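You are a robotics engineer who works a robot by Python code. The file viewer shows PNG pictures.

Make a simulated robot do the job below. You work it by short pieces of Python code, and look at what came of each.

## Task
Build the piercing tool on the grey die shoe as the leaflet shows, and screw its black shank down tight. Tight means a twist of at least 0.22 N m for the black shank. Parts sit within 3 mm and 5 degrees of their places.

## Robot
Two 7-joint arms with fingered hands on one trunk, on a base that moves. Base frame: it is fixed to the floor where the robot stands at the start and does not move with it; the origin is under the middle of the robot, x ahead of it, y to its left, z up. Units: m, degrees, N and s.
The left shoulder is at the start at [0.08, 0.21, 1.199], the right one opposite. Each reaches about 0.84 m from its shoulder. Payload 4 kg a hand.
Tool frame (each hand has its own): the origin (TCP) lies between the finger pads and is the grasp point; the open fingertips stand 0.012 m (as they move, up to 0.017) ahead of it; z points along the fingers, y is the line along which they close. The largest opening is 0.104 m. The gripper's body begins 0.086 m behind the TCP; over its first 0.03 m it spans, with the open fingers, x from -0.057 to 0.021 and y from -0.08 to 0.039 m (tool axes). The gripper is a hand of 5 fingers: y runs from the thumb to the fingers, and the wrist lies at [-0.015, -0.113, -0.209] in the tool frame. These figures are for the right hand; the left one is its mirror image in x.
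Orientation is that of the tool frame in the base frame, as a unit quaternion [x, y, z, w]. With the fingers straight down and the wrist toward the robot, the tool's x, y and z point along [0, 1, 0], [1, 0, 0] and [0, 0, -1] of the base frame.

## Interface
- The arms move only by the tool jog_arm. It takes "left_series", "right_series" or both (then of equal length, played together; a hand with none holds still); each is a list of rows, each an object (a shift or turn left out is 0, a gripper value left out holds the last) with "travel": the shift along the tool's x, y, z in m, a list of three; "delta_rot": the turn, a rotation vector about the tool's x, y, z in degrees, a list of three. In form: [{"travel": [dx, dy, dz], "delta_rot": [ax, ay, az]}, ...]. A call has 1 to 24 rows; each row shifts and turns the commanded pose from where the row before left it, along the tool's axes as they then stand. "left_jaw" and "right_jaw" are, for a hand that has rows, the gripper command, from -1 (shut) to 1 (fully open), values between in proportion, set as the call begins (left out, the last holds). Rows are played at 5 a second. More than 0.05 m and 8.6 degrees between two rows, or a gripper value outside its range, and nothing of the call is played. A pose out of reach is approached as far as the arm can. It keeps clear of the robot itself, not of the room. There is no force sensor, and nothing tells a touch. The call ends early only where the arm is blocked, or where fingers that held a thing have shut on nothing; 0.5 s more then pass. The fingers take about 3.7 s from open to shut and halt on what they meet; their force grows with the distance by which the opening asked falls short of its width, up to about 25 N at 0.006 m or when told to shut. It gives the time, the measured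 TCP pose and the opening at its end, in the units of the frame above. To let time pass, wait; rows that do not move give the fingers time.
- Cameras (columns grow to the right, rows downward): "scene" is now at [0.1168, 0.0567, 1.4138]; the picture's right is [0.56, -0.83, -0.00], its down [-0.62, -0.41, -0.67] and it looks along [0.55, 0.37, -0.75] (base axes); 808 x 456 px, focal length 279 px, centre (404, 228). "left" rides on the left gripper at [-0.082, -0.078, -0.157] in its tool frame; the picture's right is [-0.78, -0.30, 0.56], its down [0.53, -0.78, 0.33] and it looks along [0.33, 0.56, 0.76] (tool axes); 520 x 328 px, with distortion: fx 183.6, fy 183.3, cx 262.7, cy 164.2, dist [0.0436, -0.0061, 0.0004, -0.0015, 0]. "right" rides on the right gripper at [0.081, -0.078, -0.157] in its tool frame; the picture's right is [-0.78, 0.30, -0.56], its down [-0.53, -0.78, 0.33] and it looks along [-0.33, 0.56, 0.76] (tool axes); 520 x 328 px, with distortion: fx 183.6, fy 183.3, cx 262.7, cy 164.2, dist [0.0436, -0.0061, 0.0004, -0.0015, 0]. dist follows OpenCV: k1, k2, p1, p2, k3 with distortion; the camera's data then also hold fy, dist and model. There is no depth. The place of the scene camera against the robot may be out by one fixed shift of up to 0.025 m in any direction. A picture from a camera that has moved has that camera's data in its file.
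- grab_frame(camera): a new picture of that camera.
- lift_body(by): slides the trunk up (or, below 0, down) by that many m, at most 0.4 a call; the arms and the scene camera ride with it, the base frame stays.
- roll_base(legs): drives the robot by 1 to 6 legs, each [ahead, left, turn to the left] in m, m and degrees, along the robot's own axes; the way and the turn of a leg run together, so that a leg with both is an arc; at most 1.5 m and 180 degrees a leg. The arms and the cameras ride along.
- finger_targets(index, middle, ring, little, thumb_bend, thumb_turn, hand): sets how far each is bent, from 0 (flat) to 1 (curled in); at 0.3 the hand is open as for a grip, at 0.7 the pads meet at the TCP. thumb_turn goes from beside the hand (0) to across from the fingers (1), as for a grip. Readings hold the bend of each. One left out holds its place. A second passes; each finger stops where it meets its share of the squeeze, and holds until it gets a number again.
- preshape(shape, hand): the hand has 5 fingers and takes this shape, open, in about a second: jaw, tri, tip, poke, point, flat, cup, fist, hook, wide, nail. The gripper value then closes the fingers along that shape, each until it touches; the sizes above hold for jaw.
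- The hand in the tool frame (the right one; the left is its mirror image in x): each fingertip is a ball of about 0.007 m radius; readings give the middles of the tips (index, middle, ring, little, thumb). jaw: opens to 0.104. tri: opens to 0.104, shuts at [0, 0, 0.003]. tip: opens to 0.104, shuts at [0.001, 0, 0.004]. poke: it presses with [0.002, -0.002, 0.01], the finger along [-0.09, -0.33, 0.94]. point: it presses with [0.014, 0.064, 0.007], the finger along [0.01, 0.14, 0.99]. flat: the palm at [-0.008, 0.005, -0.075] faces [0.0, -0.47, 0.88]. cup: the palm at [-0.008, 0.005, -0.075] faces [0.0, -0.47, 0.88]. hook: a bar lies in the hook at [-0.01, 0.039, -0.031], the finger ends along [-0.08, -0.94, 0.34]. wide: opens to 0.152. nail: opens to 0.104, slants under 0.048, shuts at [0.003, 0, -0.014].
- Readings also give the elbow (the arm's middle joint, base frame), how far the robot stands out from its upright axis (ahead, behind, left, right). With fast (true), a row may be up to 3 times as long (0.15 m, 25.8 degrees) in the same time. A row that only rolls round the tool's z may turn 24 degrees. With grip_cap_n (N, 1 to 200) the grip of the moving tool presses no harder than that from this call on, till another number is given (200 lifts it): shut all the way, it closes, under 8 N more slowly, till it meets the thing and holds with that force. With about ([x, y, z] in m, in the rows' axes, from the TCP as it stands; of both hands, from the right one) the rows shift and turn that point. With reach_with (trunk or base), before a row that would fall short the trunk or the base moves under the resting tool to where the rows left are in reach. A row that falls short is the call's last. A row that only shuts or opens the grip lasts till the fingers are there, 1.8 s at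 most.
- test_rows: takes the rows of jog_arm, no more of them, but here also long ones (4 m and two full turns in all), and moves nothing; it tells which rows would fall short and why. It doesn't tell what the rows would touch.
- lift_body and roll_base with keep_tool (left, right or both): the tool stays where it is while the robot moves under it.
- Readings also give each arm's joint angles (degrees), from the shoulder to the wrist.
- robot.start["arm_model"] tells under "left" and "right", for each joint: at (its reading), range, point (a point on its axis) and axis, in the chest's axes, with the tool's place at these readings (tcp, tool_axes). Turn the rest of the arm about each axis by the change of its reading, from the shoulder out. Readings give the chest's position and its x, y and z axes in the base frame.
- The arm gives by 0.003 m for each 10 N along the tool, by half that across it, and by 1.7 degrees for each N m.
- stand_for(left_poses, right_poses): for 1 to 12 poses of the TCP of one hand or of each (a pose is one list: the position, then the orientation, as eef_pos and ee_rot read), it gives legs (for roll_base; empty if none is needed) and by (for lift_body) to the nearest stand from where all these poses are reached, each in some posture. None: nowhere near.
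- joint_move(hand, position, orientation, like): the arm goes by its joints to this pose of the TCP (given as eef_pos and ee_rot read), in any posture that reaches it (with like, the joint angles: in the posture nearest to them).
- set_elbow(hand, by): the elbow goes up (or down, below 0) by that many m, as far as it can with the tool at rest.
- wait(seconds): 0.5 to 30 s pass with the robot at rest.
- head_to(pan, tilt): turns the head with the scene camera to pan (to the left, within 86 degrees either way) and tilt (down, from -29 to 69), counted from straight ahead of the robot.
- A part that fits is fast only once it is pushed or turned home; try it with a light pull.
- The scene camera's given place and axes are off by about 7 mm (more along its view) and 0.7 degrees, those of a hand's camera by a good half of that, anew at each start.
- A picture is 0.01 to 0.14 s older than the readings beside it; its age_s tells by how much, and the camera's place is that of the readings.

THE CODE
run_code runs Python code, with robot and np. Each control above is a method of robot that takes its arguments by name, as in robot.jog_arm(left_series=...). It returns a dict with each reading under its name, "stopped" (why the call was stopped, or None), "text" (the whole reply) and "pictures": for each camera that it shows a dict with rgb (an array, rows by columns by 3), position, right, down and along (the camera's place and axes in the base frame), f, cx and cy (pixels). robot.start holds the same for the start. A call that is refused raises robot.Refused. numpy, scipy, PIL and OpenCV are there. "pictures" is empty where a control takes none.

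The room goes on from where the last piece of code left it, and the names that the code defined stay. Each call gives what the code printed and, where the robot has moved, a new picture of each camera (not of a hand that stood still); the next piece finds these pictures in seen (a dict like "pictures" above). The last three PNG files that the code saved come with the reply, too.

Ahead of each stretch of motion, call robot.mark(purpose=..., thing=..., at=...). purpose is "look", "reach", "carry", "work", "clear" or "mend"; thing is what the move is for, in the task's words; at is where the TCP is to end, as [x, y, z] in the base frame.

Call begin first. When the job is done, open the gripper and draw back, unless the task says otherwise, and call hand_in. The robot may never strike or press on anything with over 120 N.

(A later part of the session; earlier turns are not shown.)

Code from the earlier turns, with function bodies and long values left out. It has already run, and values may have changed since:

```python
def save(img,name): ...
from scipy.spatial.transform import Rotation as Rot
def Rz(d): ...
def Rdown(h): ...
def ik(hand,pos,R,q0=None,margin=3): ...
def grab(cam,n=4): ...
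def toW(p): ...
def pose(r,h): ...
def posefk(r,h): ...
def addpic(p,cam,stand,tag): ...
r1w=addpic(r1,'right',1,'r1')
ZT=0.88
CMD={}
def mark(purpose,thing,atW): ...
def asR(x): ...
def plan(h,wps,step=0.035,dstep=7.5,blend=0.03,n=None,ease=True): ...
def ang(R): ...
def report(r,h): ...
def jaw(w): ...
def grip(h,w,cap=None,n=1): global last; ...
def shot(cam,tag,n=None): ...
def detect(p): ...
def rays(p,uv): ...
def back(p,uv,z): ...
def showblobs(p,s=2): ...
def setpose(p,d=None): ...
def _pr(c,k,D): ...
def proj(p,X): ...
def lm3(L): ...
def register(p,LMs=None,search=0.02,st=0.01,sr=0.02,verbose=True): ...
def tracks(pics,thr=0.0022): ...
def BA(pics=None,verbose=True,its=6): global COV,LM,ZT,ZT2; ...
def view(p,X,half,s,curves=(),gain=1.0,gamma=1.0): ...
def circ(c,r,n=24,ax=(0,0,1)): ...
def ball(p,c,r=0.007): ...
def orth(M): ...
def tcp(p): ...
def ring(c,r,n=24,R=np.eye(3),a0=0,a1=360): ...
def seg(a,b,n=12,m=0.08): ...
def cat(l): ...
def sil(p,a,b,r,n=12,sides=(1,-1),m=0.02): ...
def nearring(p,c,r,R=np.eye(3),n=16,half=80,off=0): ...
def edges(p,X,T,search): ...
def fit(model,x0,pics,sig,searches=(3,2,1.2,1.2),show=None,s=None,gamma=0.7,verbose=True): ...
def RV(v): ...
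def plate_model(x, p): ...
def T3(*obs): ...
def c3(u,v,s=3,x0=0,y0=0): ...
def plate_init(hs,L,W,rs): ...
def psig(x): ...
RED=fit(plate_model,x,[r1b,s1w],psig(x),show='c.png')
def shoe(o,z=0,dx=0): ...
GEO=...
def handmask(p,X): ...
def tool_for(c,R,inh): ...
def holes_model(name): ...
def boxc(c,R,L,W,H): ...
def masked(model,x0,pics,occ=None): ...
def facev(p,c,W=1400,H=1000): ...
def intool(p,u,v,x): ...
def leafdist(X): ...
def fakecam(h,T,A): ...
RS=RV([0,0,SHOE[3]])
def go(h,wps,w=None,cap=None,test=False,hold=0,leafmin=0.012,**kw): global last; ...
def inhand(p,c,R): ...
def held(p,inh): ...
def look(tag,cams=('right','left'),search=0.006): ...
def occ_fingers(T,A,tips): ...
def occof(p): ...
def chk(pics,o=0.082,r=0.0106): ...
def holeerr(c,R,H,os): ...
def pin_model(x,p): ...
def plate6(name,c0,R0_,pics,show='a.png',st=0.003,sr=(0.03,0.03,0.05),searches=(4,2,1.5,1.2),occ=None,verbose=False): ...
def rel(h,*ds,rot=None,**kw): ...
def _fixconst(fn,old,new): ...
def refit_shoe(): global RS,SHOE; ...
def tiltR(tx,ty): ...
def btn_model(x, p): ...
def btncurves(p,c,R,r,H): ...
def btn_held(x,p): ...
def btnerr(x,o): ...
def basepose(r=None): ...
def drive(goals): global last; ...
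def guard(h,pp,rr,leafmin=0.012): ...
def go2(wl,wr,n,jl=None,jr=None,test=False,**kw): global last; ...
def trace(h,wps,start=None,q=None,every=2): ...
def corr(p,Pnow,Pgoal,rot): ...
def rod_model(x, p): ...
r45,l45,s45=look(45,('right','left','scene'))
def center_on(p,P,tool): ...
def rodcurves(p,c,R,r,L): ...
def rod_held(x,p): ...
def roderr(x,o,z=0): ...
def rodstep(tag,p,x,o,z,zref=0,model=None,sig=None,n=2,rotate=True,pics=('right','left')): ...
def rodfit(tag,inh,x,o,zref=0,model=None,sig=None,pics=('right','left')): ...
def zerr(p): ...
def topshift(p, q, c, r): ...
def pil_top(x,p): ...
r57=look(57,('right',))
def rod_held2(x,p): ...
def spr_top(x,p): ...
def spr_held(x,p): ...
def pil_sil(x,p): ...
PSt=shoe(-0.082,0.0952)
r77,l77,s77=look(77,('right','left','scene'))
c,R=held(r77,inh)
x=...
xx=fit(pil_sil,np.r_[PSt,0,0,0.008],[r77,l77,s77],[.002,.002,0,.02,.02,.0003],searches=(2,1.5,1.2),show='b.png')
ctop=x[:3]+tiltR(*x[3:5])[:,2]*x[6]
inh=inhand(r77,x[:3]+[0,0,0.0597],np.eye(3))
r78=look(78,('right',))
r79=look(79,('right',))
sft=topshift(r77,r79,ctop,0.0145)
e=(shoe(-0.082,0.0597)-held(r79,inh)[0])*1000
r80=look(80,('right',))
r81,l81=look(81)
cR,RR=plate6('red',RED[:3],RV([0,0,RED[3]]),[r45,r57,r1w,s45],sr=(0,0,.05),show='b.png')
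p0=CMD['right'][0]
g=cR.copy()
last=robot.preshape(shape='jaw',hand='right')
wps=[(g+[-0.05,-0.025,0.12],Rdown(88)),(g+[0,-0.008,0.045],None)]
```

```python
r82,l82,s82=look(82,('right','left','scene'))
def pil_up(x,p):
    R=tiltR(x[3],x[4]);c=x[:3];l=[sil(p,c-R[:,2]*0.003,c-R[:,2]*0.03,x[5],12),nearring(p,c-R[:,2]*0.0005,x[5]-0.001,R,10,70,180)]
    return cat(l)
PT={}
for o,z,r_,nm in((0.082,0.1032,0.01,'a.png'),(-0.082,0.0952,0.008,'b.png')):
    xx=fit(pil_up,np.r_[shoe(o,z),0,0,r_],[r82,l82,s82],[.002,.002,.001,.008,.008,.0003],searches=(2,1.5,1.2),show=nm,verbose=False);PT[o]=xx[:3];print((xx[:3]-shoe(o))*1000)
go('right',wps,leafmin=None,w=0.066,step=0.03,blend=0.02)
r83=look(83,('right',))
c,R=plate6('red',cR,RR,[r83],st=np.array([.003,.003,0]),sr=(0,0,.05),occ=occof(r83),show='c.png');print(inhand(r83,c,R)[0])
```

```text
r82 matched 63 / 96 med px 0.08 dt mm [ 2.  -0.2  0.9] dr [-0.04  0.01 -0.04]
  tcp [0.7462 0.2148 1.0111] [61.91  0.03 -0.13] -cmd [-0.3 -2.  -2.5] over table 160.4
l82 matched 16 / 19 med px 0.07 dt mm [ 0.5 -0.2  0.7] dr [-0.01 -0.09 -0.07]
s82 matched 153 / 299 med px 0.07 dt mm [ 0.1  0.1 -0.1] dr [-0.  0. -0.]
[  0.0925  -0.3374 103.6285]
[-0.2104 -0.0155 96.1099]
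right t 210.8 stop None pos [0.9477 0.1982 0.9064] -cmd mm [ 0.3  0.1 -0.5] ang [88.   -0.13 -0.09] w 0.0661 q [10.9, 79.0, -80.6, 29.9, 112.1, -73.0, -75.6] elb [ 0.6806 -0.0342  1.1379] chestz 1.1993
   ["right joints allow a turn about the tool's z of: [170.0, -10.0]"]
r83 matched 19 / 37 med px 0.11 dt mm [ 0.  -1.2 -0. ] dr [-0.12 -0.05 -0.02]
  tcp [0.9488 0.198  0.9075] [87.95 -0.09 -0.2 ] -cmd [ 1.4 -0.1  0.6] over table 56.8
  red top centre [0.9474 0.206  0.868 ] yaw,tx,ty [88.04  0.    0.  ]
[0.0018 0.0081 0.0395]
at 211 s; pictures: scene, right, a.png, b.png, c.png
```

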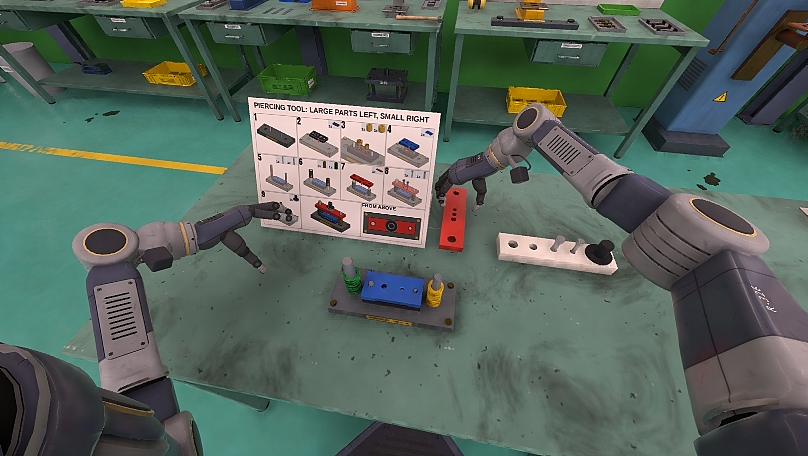

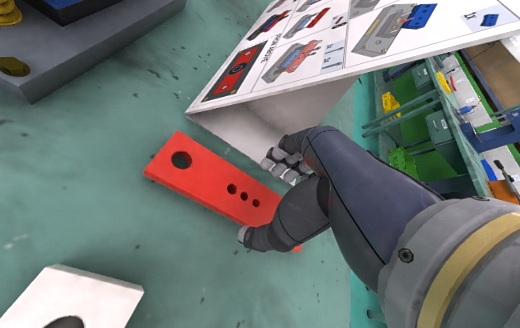

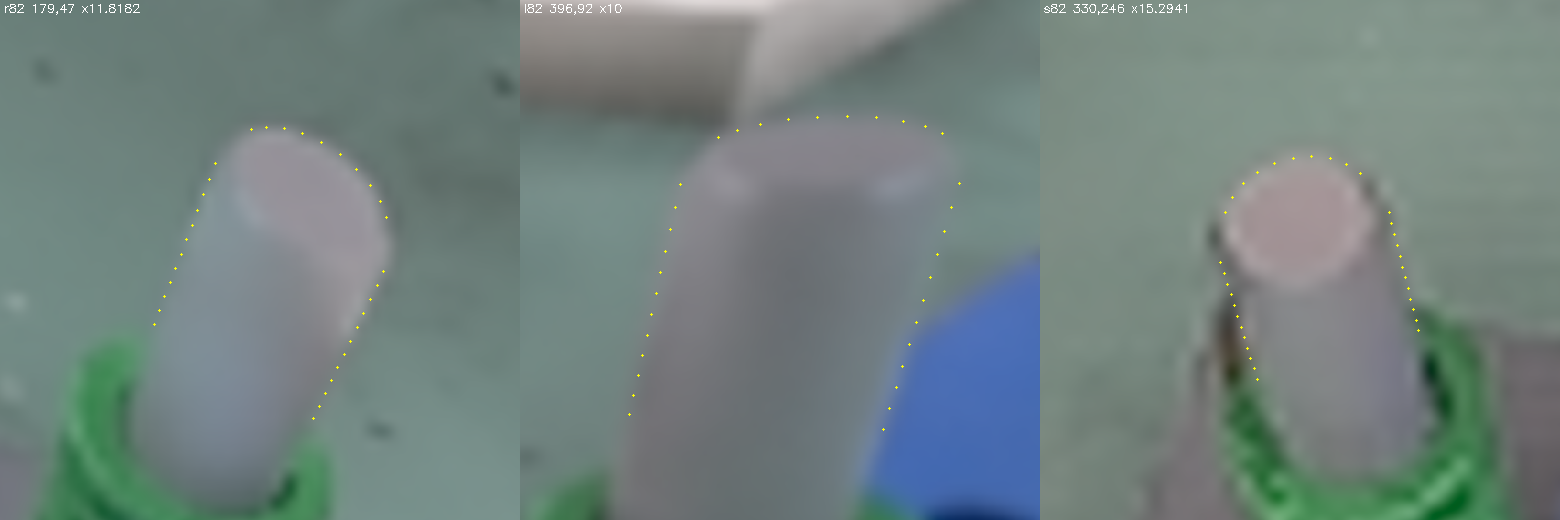

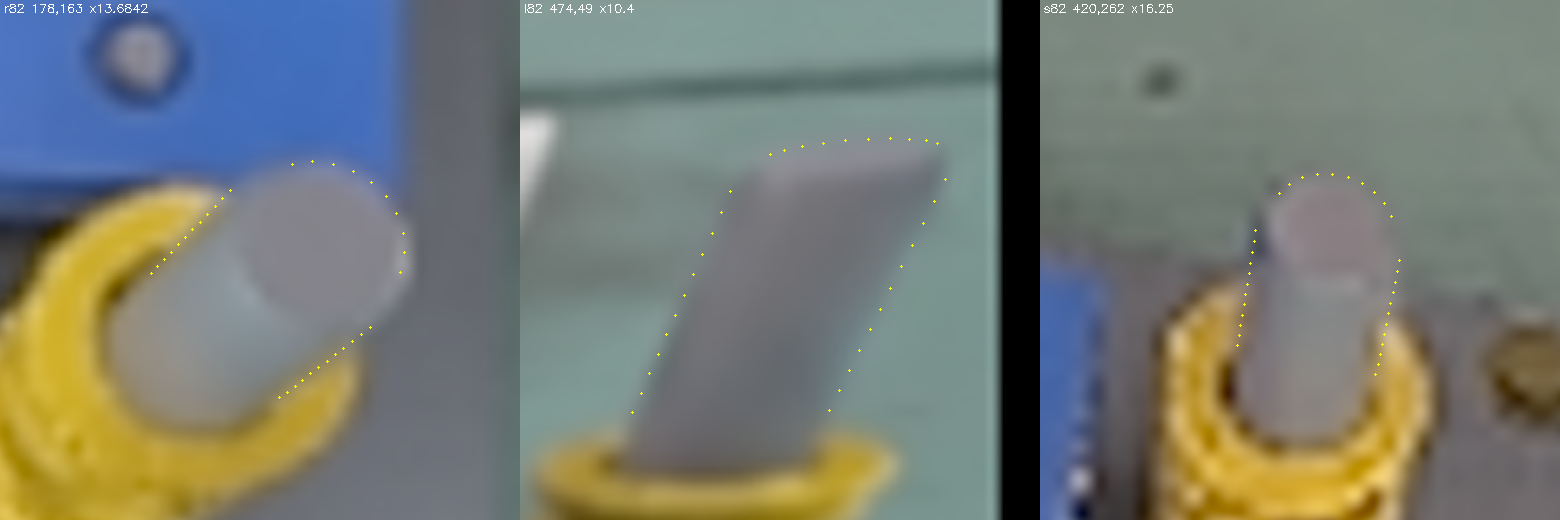

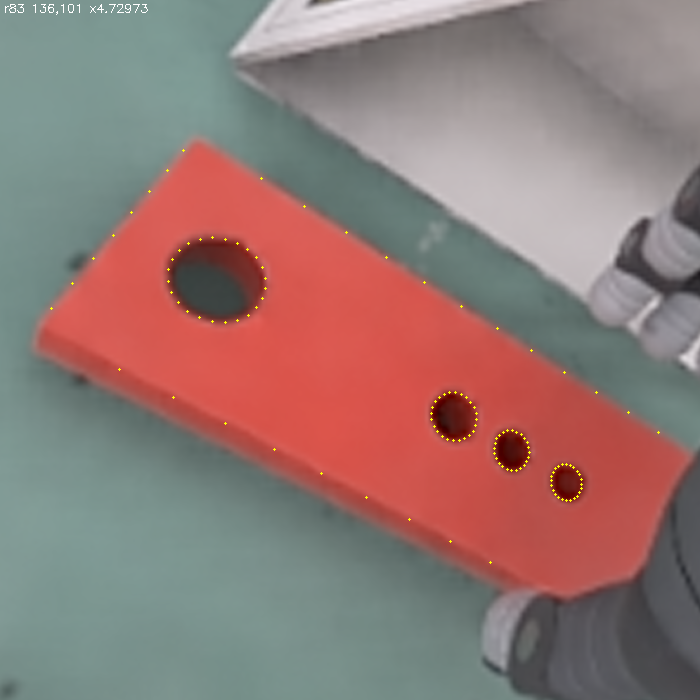

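```python
import inspect
print(report(last,'right'))
print(CMD['right'])
print(cR, ang(RR))
print(center_on(r83,cR,[-0.001,0,0]))
print(GEO['red'])
```

```text
right t 210.8 stop None pos [0.9477 0.1982 0.9064] -cmd mm [ 0.3  0.1 -0.5] ang [88.   -0.13 -0.09] w 0.0661 q [10.9, 79.0, -80.6, 29.9, 112.1, -73.0, -75.6] elb [ 0.6806 -0.0342  1.1379] chestz 1.1993
   ["right joints allow a turn about the tool's z of: [170.0, -10.0]"]
None
[array([0.9474, 0.1981, 0.9069]), array([[-0.9994,  0.0349,  0.    ],
       [ 0.0349,  0.9994,  0.    ],
       [-0.    ,  0.    , -1.    ]])]
[0.9474 0.2061 0.868 ] [  1.99   0.   180.  ]
[ -2.375    8.1609 -39.4883]
(0.104, 0.028, 0.018, [(0.082, 0.0102), (0.018, 0.0062), (0, 0.0048), (-0.018, 0.0045), (-0.082, 0.0083)])
at 211 s; pictures: none, as the robot has not moved
```

```python
d=center_on(r83,cR,[-0.001,0,0])
zc=CMD['right'][0][2]
dz=(ZT+0.0092-zc)*1000
print(d,dz)
assert abs(d[0])<4 and abs(d[1])<10 and -50<dz<-40
mark('reach','red plate',CMD['right'][0]+np.array([d[0],d[1],dz])/1000)
rel('right',[d[0],d[1],-20],[0,0,dz+20],leafmin=None,test=True)
```

```text
[ -2.375    8.1609 -39.4883] -46.9999999999926
2 rows: every row is in reach
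right fingertips at the last pose, as now bent (base frame): [[0.797, 0.556, 0.855], [0.813, 0.561, 0.855], [0.828, 0.567, 0.859], [0.842, 0.574, 0.871], [0.828, 0.481, 0.856]]
at 211 s; pictures: scene
```

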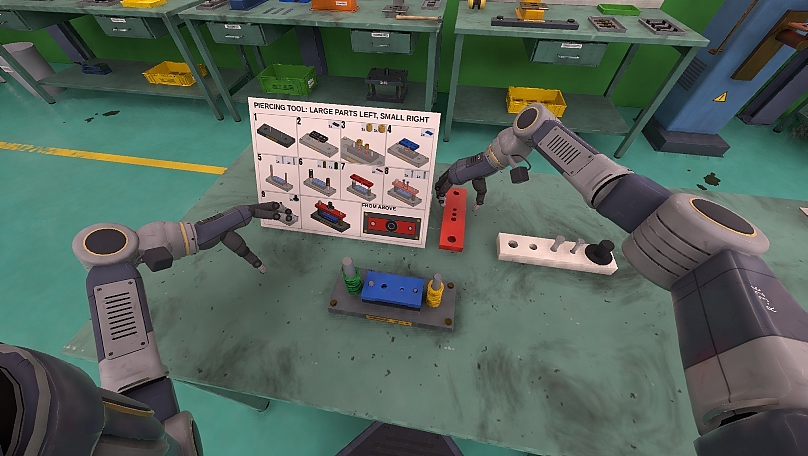

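```python
rel('right',[d[0],d[1],-20],[0,0,dz+20],leafmin=None,step=0.012,blend=0.006)
grip('right',0,cap=200,n=4)
look(84,('right','scene'))
save(view(r84,cR,130,3,[]),'a.png')
print(tcp(r84)[0], zerr(r84))
```

```text
right t 212.4 stop None pos [0.9442 0.2065 0.862 ] -cmd mm [-0.8  0.2  2.1] ang [88.    0.16 -0.38] w 0.0661 q [8.3, 74.4, -79.4, 26.0, 110.6, -69.9, -79.6] elb [ 0.6754 -0.0209  1.1166] chestz 1.2005
   ["right joints allow a turn about the tool's z of: [160.0, -10.0]"]
right t 214.1 stop None pos [0.9443 0.2063 0.8621] -cmd mm [-0.7  0.   2.2] ang [88.12  0.09 -0.13] w 0.0453 q [8.2, 74.4, -79.3, 25.7, 110.7, -70.2, -79.8] elb [ 0.6776 -0.0177  1.1167] chestz 1.2005
   ["right joints allow a turn about the tool's z of: [160.0, -10.0]"]
  tips [[0.0056, 0.0324, 0.0037], [-0.0115, 0.0317, 0.0041], [-0.0271, 0.0331, -0.0003], [-0.0435, 0.0265, -0.0124], [-0.0001, -0.033, 0.0033]] [0.51, 0.51, 0.51, 0.56, 0.55, 1.0]
r84 matched 13 / 25 med px 0.11 dt mm [ 1.3 -0.8 -0. ] dr [-0.02 -0.1   0.02]
  tcp [0.9457 0.2059 0.8619] [88.16  0.21 -0.28] -cmd [ 0.7 -0.4  2. ] over table 11.2
s84 matched 131 / 257 med px 0.06 dt mm [-0.1  0.1 -0.1] dr [ 0.01 -0.01 -0.  ]
Traceback (most recent call last):
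  File "code100", line 4, in <module>
    save(view(r84,cR,130,3,[]),'a.png')
              ^^^
NameError: name 'r84' is not defined
at 214 s; pictures: scene, right
```

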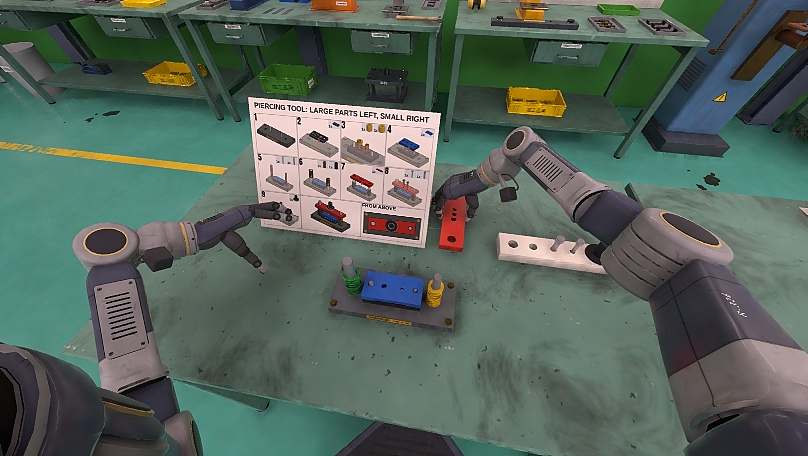

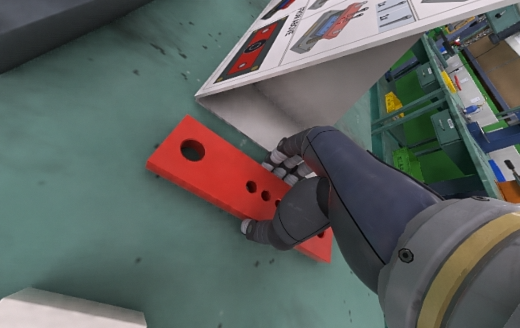

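```python
r84,s84=look(84,('right','scene'))
c,R=plate6('red',cR,RR,[r84,s84],occ=occof(r84),st=0.002,sr=(0.002,0.002,0.03),show=None)
inR=inhand(r84,c,R);print(inR[0]*1000)
mark('carry','red plate',shoe(0,0.072))
rel('right',[0,-2,16],leafmin=None,n=6)
r85,s85=look(85,('right','scene'))
c0,R0=held(r85,inR)
c,R=plate6('red',c0,R0,[r85,s85],occ=occof(r85))
print(c0,c,inhand(r85,c,R)[0]*1000)
```

```text
r84 matched 13 / 25 med px 0.1 dt mm [ 1.3 -0.8 -0. ] dr [-0.02 -0.1   0.02]
  tcp [0.9457 0.2059 0.8619] [88.16  0.21 -0.28] -cmd [ 0.7 -0.4  2. ] over table 11.2
s84 matched 130 / 265 med px 0.06 dt mm [-0.   0.1 -0.1] dr [ 0.01 -0.01 -0.  ]
  red top centre [0.9475 0.206  0.8676] yaw,tx,ty [87.73 -0.01 -0.03]
[-1.8128  0.2409 -5.7752]
right t 215.6 stop None pos [0.9456 0.2036 0.8747] -cmd mm [ 0.6 -0.7 -1.2] ang [87.89 -0.02 -0.11] w 0.0447 q [9.7, 75.5, -79.2, 28.3, 109.9, -71.0, -77.6] elb [ 0.6757 -0.0274  1.1201] chestz 1.1997
   ["right joints allow a turn about the tool's z of: [170.0, -10.0]"]
r85 matched 16 / 30 med px 0.13 dt mm [-0.3 -1.1  0.5] dr [-0.02 -0.07 -0.16]
  tcp [0.9462 0.2024 0.8756] [88.   -0.12 -0.19] -cmd [ 1.2 -1.9 -0.3] over table 24.9
s85 matched 129 / 268 med px 0.07 dt mm [ 0.   0.  -0.1] dr [ 0.   -0.01 -0.01]
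  red top centre [0.9476 0.2026 0.8807] yaw,tx,ty [87.14 -0.09 -0.4 ]
[0.948  0.2026 0.8814] [0.9476 0.2026 0.8807] [-1.4181  0.255  -5.1168]
at 216 s; pictures: scene, right, a.png
```

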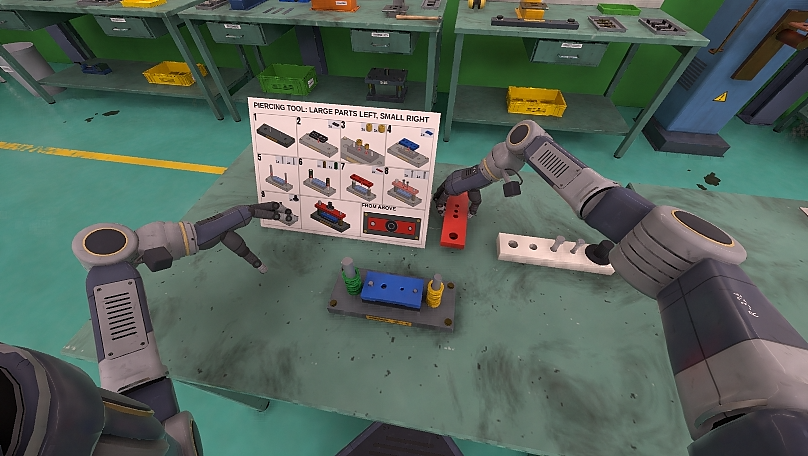

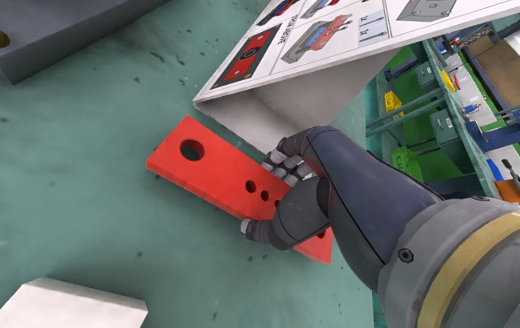

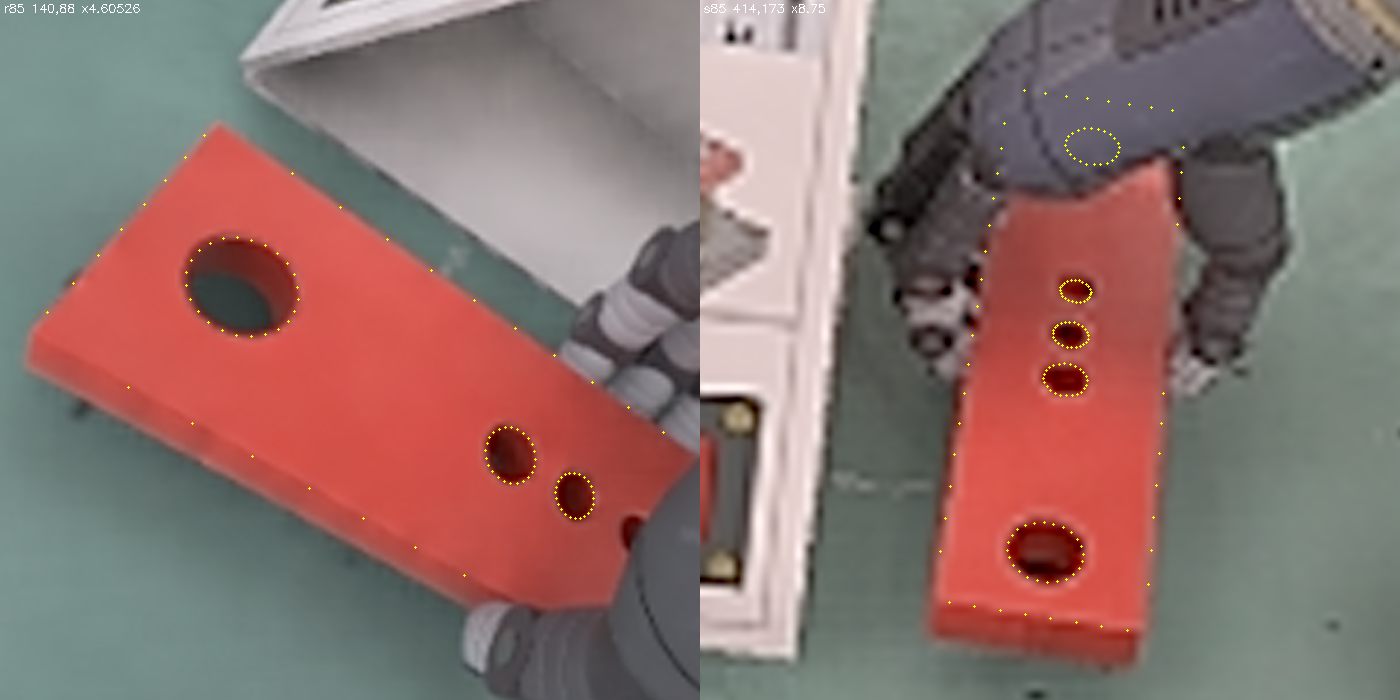

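```python
inR=inhand(r85,c,R)
Tg,Ag=tool_for(shoe(0,0.1036+0.018+0.006),RS,inR);print(Tg,ang(Ag))
wps=[((0.925,0.18,0.95),86),((0.84,0.17,1.015),62),((0.735,0.255,1.018),18),(Tg,Ag)]
rows,end,(pp,rr)=plan('right',wps,step=0.025,dstep=6)
print(len(rows))
g=np.array([[x,y,z] for x in np.linspace(-.028,.028,5) for y in np.linspace(-.104,.104,15) for z in (0,-0.018)])
for p_,R_ in zip(pp,rr):
    X=p_+R_@inR[0]+g@(R_@inR[1]).T
    m=(X[:,1]>0.255)
    dl=leafdist(X[m]).min() if m.any() else 9
    dp=min(np.linalg.norm(X-PT[k],axis=1).min() for k in PT)
    print(p_,ang(R_)[0],round(dl,3),round(dp,3),round(X[:,2].min(),3))
go('right',wps,step=0.025,dstep=6,test=True,leafmin=None)
trace('right',wps)
```

```text
[0.6978 0.3231 0.9978] [  2.5    0.14 179.99]
72
[0.9447 0.2039 0.8771] -85.55 9 0.172 0.862
[0.944  0.2031 0.8796] -85.48 9 0.168 0.862
[0.9434 0.2023 0.882 ] -85.37 9 0.165 0.861
[0.9427 0.2015 0.8845] -85.2 9 0.163 0.861
[0.942  0.2006 0.8869] -84.97 9 0.16 0.861
[0.9414 0.1998 0.8894] -84.65 9 0.158 0.862
[0.9407 0.199  0.8918] -84.24 9 0.155 0.863
[0.94   0.1982 0.8943] -83.68 9 0.153 0.864
[0.9394 0.1974 0.8968] -82.93 9 0.152 0.865
[0.9387 0.1966 0.8992] -81.87 9 0.15 0.867
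[0.938  0.1958 0.9017] -80.33 9 0.149 0.869
[0.9374 0.195  0.9041] -77.91 9 0.148 0.871
[0.9367 0.1942 0.9066] -73.67 9 0.147 0.874
[0.9361 0.1934 0.9091] -64.66 9 0.145 0.877
[0.9354 0.1926 0.9115] -37.87 9 0.144 0.88
[0.9347 0.1918 0.914 ] 30.03 9 0.143 0.883
[0.9341 0.191  0.9164] 62.76 9 0.142 0.886
[0.9334 0.1902 0.9189] 73.15 9 0.141 0.888
[0.9327 0.1894 0.9213] 77.85 9 0.141 0.891
[0.9321 0.1886 0.9238] 80.46 9 0.141 0.894
[0.9314 0.1878 0.9263] 82.11 9 0.141 0.898
[0.9307 0.187  0.9287] 83.22 9 0.141 0.902
[0.9301 0.1862 0.9312] 84.02 9 0.14 0.906
[0.9294 0.1854 0.9336] 84.6 9 0.14 0.91
[0.9288 0.1846 0.9361] 85.03 9 0.139 0.915
[0.9281 0.1838 0.9385] 85.36 9 0.137 0.92
[0.9274 0.1829 0.941 ] 85.61 9 0.136 0.925
[0.9268 0.1821 0.9435] 85.79 9 0.134 0.93
[0.9261 0.1813 0.9459] 85.91 9 0.133 0.935
[0.9238 0.1803 0.9496] 85.52 9 0.13 0.942
[0.9086 0.1781 0.9624] 81.37 9 0.117 0.957
[0.889  0.1758 0.9775] 75.84 9 0.1 0.972
[0.8693 0.1735 0.9926] 70.28 9 0.084 0.987
[0.8496 0.1727 1.0064] 64.49 9 0.071 1.001
[0.8322 0.1778 1.014 ] 58.52 0.146 0.059 1.009
[0.8175 0.1882 1.0156] 52.55 0.132 0.046 1.01
[0.8032 0.1998 1.0161] 46.59 0.129 0.044 1.011
[0.789  0.2113 1.0165] 40.62 0.128 0.048 1.011
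[0.7747 0.2228 1.0169] 34.66 0.129 0.049 1.012
[0.7605 0.2344 1.0173] 28.69 0.132 0.049 1.012
[0.7463 0.2459 1.0176] 22.74 0.143 0.046 1.012
[0.7353 0.2556 1.0175] 18.46 0.148 0.041 1.009
[0.7329 0.2588 1.0169] 17.9 0.151 0.039 1.004
[0.7317 0.261  1.0162] 17.73 0.153 0.036 0.999
[0.7305 0.2633 1.0155] 17.47 0.153 0.034 0.994
[0.7292 0.2655 1.0149] 17.14 0.156 0.031 0.99
[0.728  0.2678 1.0142] 16.74 0.159 0.03 0.986
[0.7268 0.27   1.0135] 16.26 0.162 0.029 0.982
[0.7255 0.2723 1.0129] 15.72 0.166 0.028 0.978
[0.7243 0.2746 1.0122] 15.12 0.169 0.029 0.975
[0.7231 0.2768 1.0115] 14.47 0.173 0.029 0.972
[0.7218 0.2791 1.0109] 13.77 0.172 0.026 0.97
[0.7206 0.2813 1.0102] 13.03 0.17 0.024 0.968
[0.7194 0.2836 1.0095] 12.26 0.169 0.022 0.966
[0.7181 0.2858 1.0089] 11.46 0.167 0.02 0.965
[0.7169 0.2881 1.0082] 10.66 0.166 0.018 0.964
[0.7157 0.2904 1.0075] 9.84 0.164 0.017 0.963
[0.7144 0.2926 1.0069] 9.04 0.163 0.015 0.962
[0.7132 0.2949 1.0062] 8.24 0.162 0.012 0.961
[0.712  0.2971 1.0055] 7.47 0.161 0.01 0.96
[0.7107 0.2994 1.0049] 6.73 0.16 0.008 0.96
[0.7095 0.3016 1.0042] 6.03 0.159 0.007 0.961
[0.7083 0.3039 1.0035] 5.38 0.158 0.006 0.962
[0.707  0.3062 1.0028] 4.78 0.158 0.006 0.963
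[0.7058 0.3084 1.0022] 4.24 0.159 0.008 0.965
[0.7046 0.3107 1.0015] 3.76 0.16 0.008 0.967
[0.7033 0.3129 1.0008] 3.36 0.16 0.006 0.97
[0.7021 0.3152 1.0002] 3.03 0.16 0.005 0.973
[0.7008 0.3174 0.9995] 2.77 0.16 0.005 0.976
[0.6996 0.3197 0.9988] 2.6 0.161 0.006 0.979
[0.6984 0.322  0.9982] 2.51 0.162 0.008 0.983
[0.6978 0.3231 0.9978] 2.5 0.163 0.009 0.985
Traceback (most recent call last):
  File "code103", line 13, in <module>
    go('right',wps,step=0.025,dstep=6,test=True,leafmin=None)
    ~~^^^^^^^^^^^^^^^^^^^^^^^^^^^^^^^^^^^^^^^^^^^^^^^^^^^^^^^
  File "code38", line 13, in go
    r=robot.test_rows(**{h+'_series':rows});print(len(rows),'rows:',r['text']);return r
Refused: the rows must be a list of 1 to 24 entries
at 216 s; pictures: none, as the robot has not moved
```

```python
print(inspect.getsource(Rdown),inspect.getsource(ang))
import types,dis
def gl(code):
    s={i.argval for i in dis.get_instructions(code) if i.opname=='LOAD_GLOBAL'}
    for k in code.co_consts:
        if isinstance(k,types.CodeType): s|=gl(k)
    return s
_use={}
for _n,_f in list(globals().items()):
    if isinstance(_f,types.FunctionType) and _f.__code__.co_filename.startswith('code'):
        for _g in gl(_f.__code__):
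            if _g in globals() and not callable(globals()[_g]) and not isinstance(globals()[_g],types.ModuleType): _use.setdefault(_g,[]).append(_n)
for k,v in _use.items(): print(k,v[:8])
```

```text
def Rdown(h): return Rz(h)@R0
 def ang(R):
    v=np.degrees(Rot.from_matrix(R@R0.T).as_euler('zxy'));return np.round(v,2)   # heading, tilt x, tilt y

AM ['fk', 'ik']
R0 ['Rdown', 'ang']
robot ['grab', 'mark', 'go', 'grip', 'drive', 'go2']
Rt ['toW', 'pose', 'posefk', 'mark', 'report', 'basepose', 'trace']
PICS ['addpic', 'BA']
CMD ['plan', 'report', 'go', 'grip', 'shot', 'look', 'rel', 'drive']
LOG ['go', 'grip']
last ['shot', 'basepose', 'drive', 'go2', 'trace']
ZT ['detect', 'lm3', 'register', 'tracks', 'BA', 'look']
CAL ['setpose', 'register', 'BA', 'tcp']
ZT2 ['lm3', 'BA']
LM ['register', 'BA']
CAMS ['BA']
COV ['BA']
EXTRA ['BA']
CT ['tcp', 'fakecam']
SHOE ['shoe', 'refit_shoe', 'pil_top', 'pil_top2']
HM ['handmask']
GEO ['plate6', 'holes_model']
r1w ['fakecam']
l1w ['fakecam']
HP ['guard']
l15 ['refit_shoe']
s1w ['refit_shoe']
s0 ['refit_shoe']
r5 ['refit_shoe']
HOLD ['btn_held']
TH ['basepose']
at 216 s; pictures: none, as the robot has not moved
```

```python
R0=np.array([[0.,1,0],[1,0,0],[0,0,-1]])
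print(ang(CMD['right'][1]))
Tg,Ag=tool_for(shoe(0,0.1036+0.018+0.006),RS,inR);print(Tg,ang(Ag))
wps=[((0.925,0.18,0.95),86),((0.84,0.17,1.015),62),((0.735,0.255,1.018),18),(Tg,Ag)]
rows,end,(pp,rr)=plan('right',wps,step=0.025,dstep=6)
print(len(rows))
g=np.array([[x,y,z] for x in np.linspace(-.028,.028,5) for y in np.linspace(-.104,.104,15) for z in (0,-0.018)])
for p_,R_ in zip(pp,rr):
    X=p_+R_@inR[0]+g@(R_@inR[1]).T
    m=(X[:,1]>0.255)
    dl=leafdist(X[m]).min() if m.any() else 9
    dp=min(np.linalg.norm(X-PT[k],axis=1).min() for k in PT)
    print(p_,ang(R_)[0],round(dl,3),round(dp,3),round(X[:,2].min(),3))
go('right',wps,step=0.025,dstep=6,test=True,leafmin=None)
trace('right',wps)
```

```text
[88.  0.  0.]
[0.6978 0.3231 0.9978] [-0.06  0.2   0.03]
19
[0.9419 0.2005 0.8873] 87.69 9 0.165 0.874
[0.9358 0.1931 0.9101] 87.08 9 0.15 0.897
[0.9289 0.1858 0.9327] 86.22 9 0.138 0.919
[0.9166 0.1802 0.9533] 83.44 9 0.124 0.94
[0.8988 0.1769 0.9701] 78.59 9 0.109 0.957
[0.8792 0.1746 0.985 ] 73.06 9 0.091 0.972
[0.8595 0.1724 1.    ] 67.49 9 0.075 0.987
[0.8407 0.1745 1.011 ] 61.55 9 0.061 0.998
[0.8248 0.1824 1.0154] 55.6 0.136 0.047 1.002
[0.8105 0.1938 1.0158] 49.66 0.132 0.036 1.003
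[0.7964 0.2053 1.0162] 43.71 0.12 0.039 1.003
[0.7822 0.2168 1.0167] 37.77 0.121 0.042 1.003
[0.768  0.2283 1.0171] 31.83 0.13 0.043 1.004
[0.7538 0.2398 1.0175] 25.88 0.133 0.041 1.004
[0.7399 0.253  1.0168] 19.94 0.139 0.037 1.004
[0.7268 0.2707 1.0132] 14.0 0.145 0.031 1.0
[0.715  0.2915 1.0072] 8.31 0.151 0.018 0.994
[0.7035 0.3126 1.0009] 2.73 0.16 0.01 0.988
[0.6978 0.3231 0.9978] -0.06 0.163 0.009 0.985
19 rows: every row is in reach
right fingertips at the last pose, as now bent (base frame): [[0.57, 0.561, 0.993], [0.576, 0.545, 0.993], [0.582, 0.53, 0.997], [0.583, 0.513, 1.009], [0.511, 0.533, 0.994]]
[0.9408 0.1991 0.8916] 87.58 [ 12.  76. -79.  32. 110. -72. -75.] elb [ 0.678 -0.038  1.126] 0.0
[0.9175 0.1803 0.9525] 83.67 [ 23.  81. -80.  50. 108. -72. -61.] elb [ 0.663 -0.09   1.149] 0.0
[0.8668 0.1731 0.9945] 69.56 [ 36.  85. -83.  77. 102. -64. -32.] elb [ 0.629 -0.149  1.17 ] 0.0
[0.8231 0.1837 1.0155] 54.9 [ 41.  90. -85.  95.  91. -58.  -1.] elb [ 0.611 -0.172  1.198] 0.0
[0.7881 0.212  1.0165] 40.24 [ 38.  93. -87. 106.  75. -60.  34.] elb [ 0.622 -0.16   1.217] 0.0
[0.7531 0.2403 1.0175] 25.59 [ 30.  96. -88. 113.  64. -72.  65.] elb [ 0.648 -0.123  1.231] 0.0
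[0.7204 0.2816 1.0101] 10.93 [ 14.  97. -90. 113.  59. -87.  91.] elb [ 0.682 -0.047  1.237] 0.0
[0.6978 0.3231 0.9978] -0.06 [ -1.  95. -93. 106.  59. -97. 107.] elb [0.695 0.029 1.23 ] 0.0
at 216 s; pictures: scene
```

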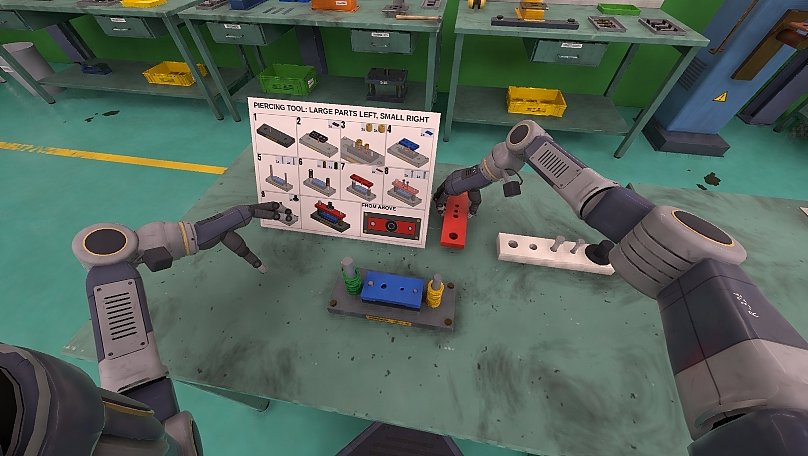

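```python
wps[-1]=(Tg+[0,0,0.003],Ag)
go('right',wps,step=0.025,dstep=6,leafmin=None)
r86,l86,s86=look(86,('right','left','scene'))
c_,R_=held(r86,inR)
c,R=plate6('red',c_,R_,[r86,l86,s86],occ=occof(r86))
print(c_,c,inhand(r86,c,R)[0]*1000);holeerr(c,R,0.018,(0.082,-0.082))
```

```text
right t 219.9 stop None pos [0.6977 0.3228 1.0001] -cmd mm [-0.  -0.3 -0.7] ang [-0.35  0.    0.  ] w 0.0446 q [-2.2, 105.1, -99.2, 106.3, 66.8, -89.7, 111.1] elb [0.6818 0.0329 1.2811] chestz 1.199
   ["right joints allow a turn about the tool's z of: [90.0, -240.0]"]
r86 matched 32 / 53 med px 0.05 dt mm [-0.   1.3  0.7] dr [-0.03  0.01 -0.07]
  tcp [0.6979 0.3225 0.9998] [-0.23 -0.03 -0.01] -cmd [ 0.2 -0.5 -1. ] over table 149.2
l86 matched 17 / 18 med px 0.06 dt mm [ 0.4 -0.1  0.6] dr [-0.01 -0.11 -0.07]
s86 matched 128 / 264 med px 0.07 dt mm [-0.1  0.  -0.1] dr [ 0.01 -0.02  0.  ]
  red top centre [0.6977 0.3207 1.0063] yaw,tx,ty [-0.22  0.07  0.22]
[0.6982 0.3211 1.005 ] [0.6977 0.3207 1.0063] [-1.9013 -0.2786 -6.4385]
  hole 0.082 bottom - target mm [ -1.43  -0.96 113.04]
  hole -0.082 bottom - target mm [  0.56  -0.98 112.84]
at 220 s; pictures: scene, right, a.png
```

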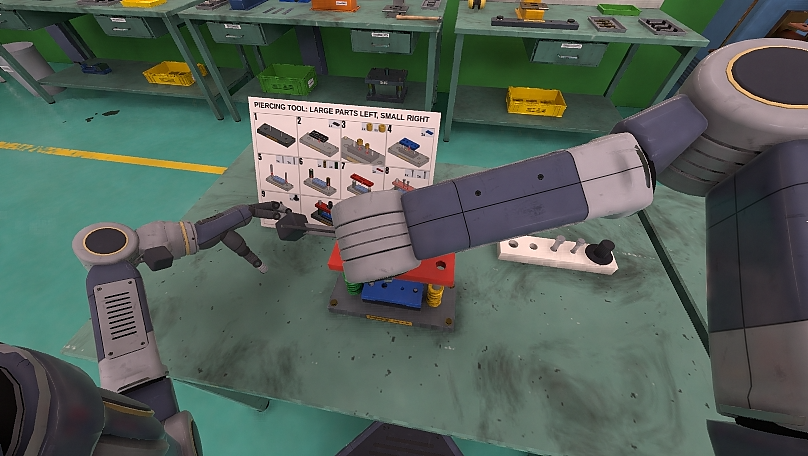

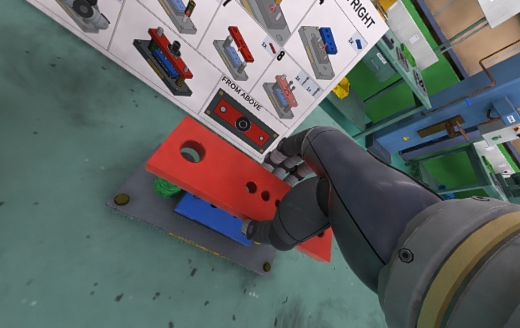

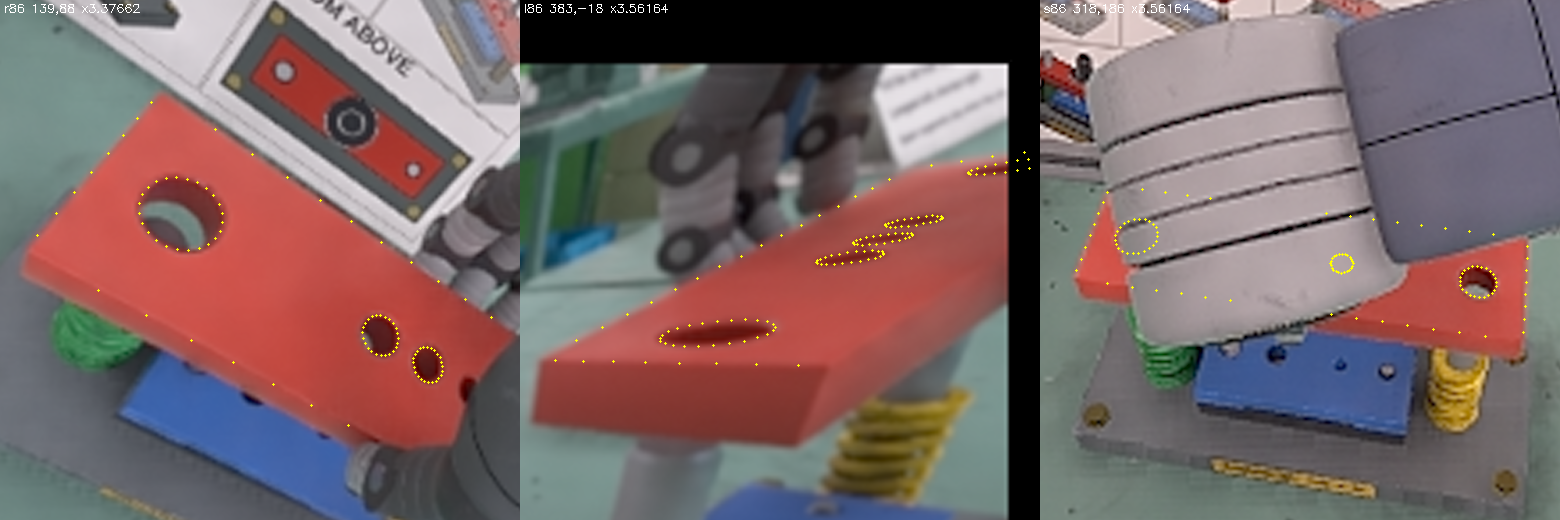

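```python
def platecorr(p,c,R,zbot,k=1.0):
    rv=np.degrees(Rot.from_matrix(RS@R.T).as_rotvec());rv[:2]*=k
    b=c+R@[0,0,-0.018]
    d=corr(p,b,shoe(0,zbot)+np.array([0,-0.00015,0]),rv);print('d',d,'rv',rv);return d,rv
d,rv=platecorr(r86,c,R,0.1060,0.7)
assert np.abs(d[:2]).max()<2 and -9<d[2]<0
rel('right',d,[0,0,-6.5],rot=rv,n=5,leafmin=None)
r87,l87,s87=look(87,('right','left','scene'))
inR=inhand(r86,c,R)
c_,R_=held(r87,inR)
c,R=plate6('red',c_,R_,[r87,l87,s87],occ=occof(r87))
print(c_,c,inhand(r87,c,R)[0]*1000,zerr(r87));holeerr(c,R,0.018,(0.082,-0.082))
save(view(l87,[460,60],[60,60],8),'b.png')
```

```text
d [ 0.4247  0.8264 -6.9431] rv [-0.0506 -0.1545 -0.696 ]
right t 221.1 stop None pos [0.6973 0.3237 0.9875] -cmd mm [-0.9 -0.2  0.1] ang [-0.6  -0.09 -0.06] w 0.0447 q [-3.1, 103.3, -100.8, 105.8, 65.1, -89.4, 112.4] elb [0.6869 0.0385 1.2731] chestz 1.199
   ["right joints allow a turn about the tool's z of: [90.0, -250.0]"]
r87 matched 27 / 47 med px 0.05 dt mm [0.2 0.3 0.6] dr [ 0.07 -0.03  0.02]
  tcp [0.6981 0.3245 0.9873] [-0.62 -0.12  0.01] -cmd [-0.1  0.6 -0.1] over table 136.6
l87 matched 17 / 17 med px 0.06 dt mm [ 0.5 -0.2  0.6] dr [-0.01 -0.11 -0.07]
s87 matched 121 / 256 med px 0.06 dt mm [ 0. -0. -0.] dr [ 0.01 -0.01 -0.01]
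  red top centre [0.6978 0.3225 0.9935] yaw,tx,ty [-1.    0.34  0.47]
[0.6978 0.3226 0.9937] [0.6978 0.3225 0.9935] [-2.0539 -0.2706 -6.2104] -0.13602769470832943
  hole 0.082 bottom - target mm [ -0.26   0.93 100.6 ]
  hole -0.082 bottom - target mm [-0.52  0.94 99.65]
at 221 s; pictures: scene, right, a.png, b.png
```

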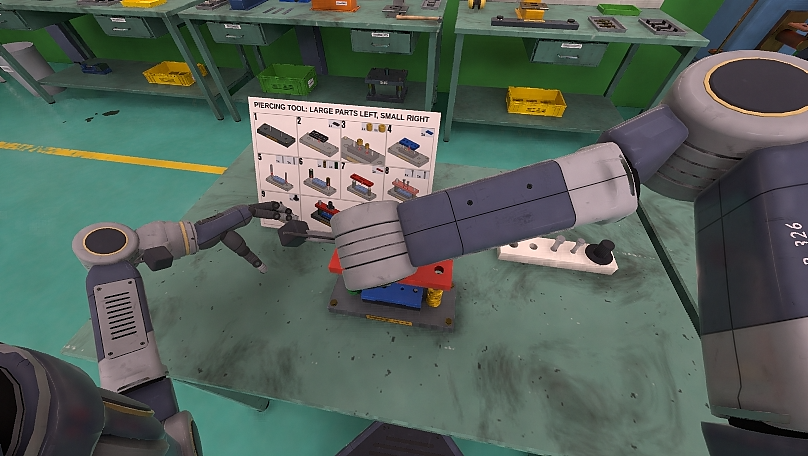

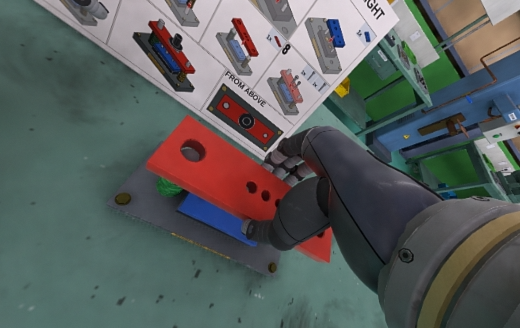

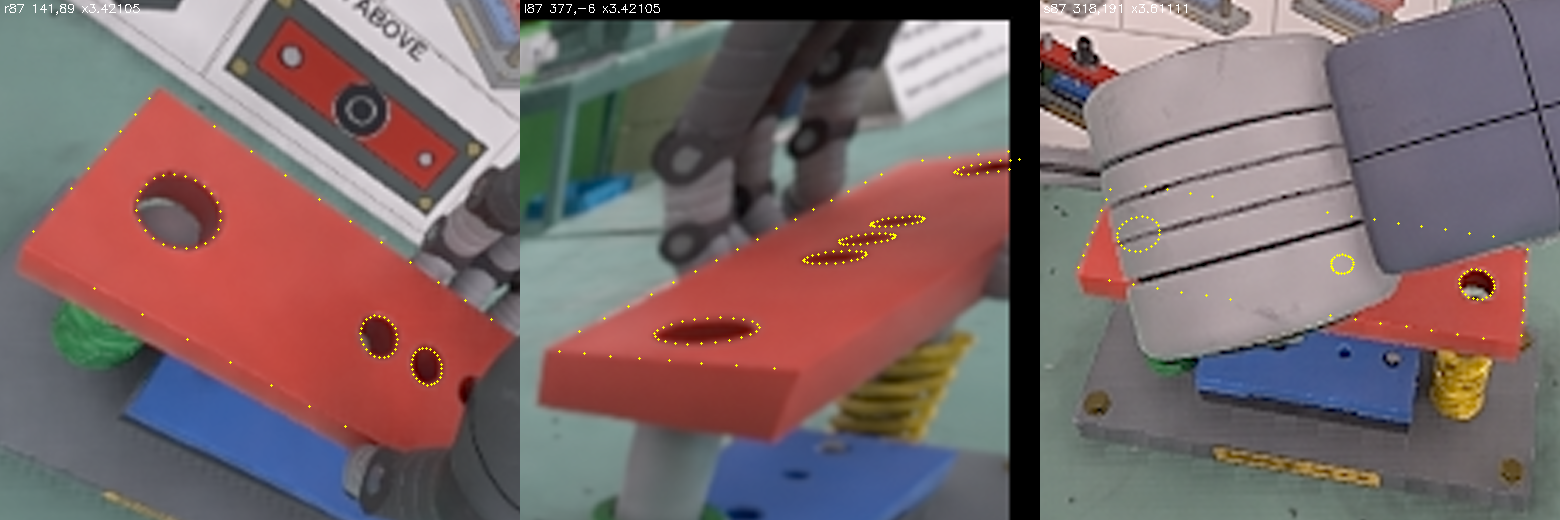

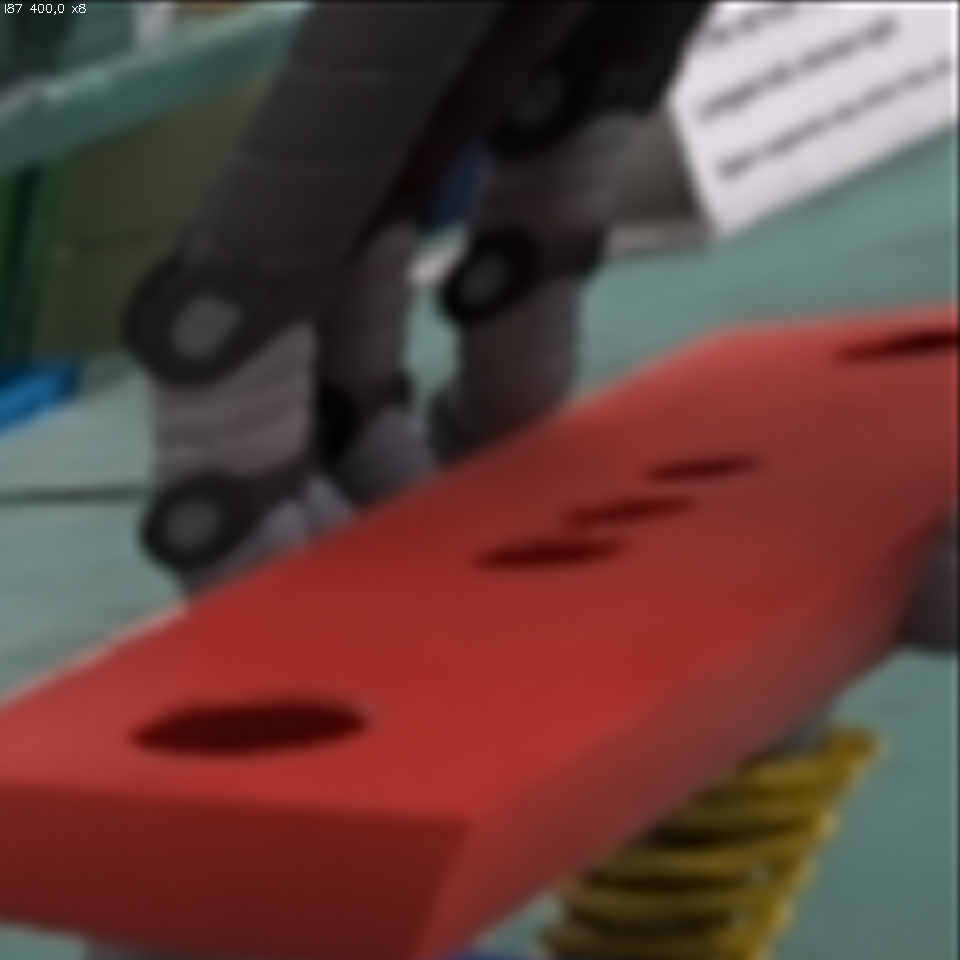

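```python
inR=inhand(r87,c,R)
rel('right',[0.3,-0.8,-1.5],[0,0,-8],rot=[-0.15,-0.2,0.05],n=4,leafmin=None)
r88,l88,s88=look(88,('right','left','scene'))
c_,R_=held(r88,inR)
c,R=plate6('red',c_,R_,[r88,l88,s88],occ=occof(r88))
print(c_,c,inhand(r88,c,R)[0]*1000,zerr(r88));holeerr(c,R,0.018,(0.082,-0.082))
```

```text
right t 222.9 stop None pos [0.6993 0.3221 0.978 ] -cmd mm [ 0.8 -1.   0.1] ang [-0.6  -0.06 -0.32] w 0.0446 q [-3.0, 102.8, -102.6, 106.2, 63.7, -88.2, 113.5] elb [0.687  0.0373 1.2686] chestz 1.199
   ["right joints allow a turn about the tool's z of: [90.0, -250.0]"]
r88 matched 31 / 50 med px 0.06 dt mm [ 0.2  0.3 -0.1] dr [ 0.04 -0.05 -0.01]
  tcp [0.6996 0.3224 0.9782] [-0.61 -0.07 -0.43] -cmd [ 1.2 -0.7  0.3] over table 127.5
l88 matched 17 / 17 med px 0.07 dt mm [ 0.5 -0.2  0.7] dr [ 0.   -0.1  -0.08]
s88 matched 123 / 251 med px 0.07 dt mm [ 0.1 -0.1 -0.1] dr [ 0.01 -0.01 -0.  ]
  red top centre [0.6993 0.3205 0.9844] yaw,tx,ty [-0.9  -0.01  0.19]
[0.6993 0.3204 0.9844] [0.6993 0.3205 0.9844] [-1.9496 -0.2349 -6.1655] 0.32418081557350487
  hole 0.082 bottom - target mm [ 1.24 -1.15 91.01]
  hole -0.082 bottom - target mm [ 1.28 -1.16 91.06]
at 223 s; pictures: scene, right, a.png
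```

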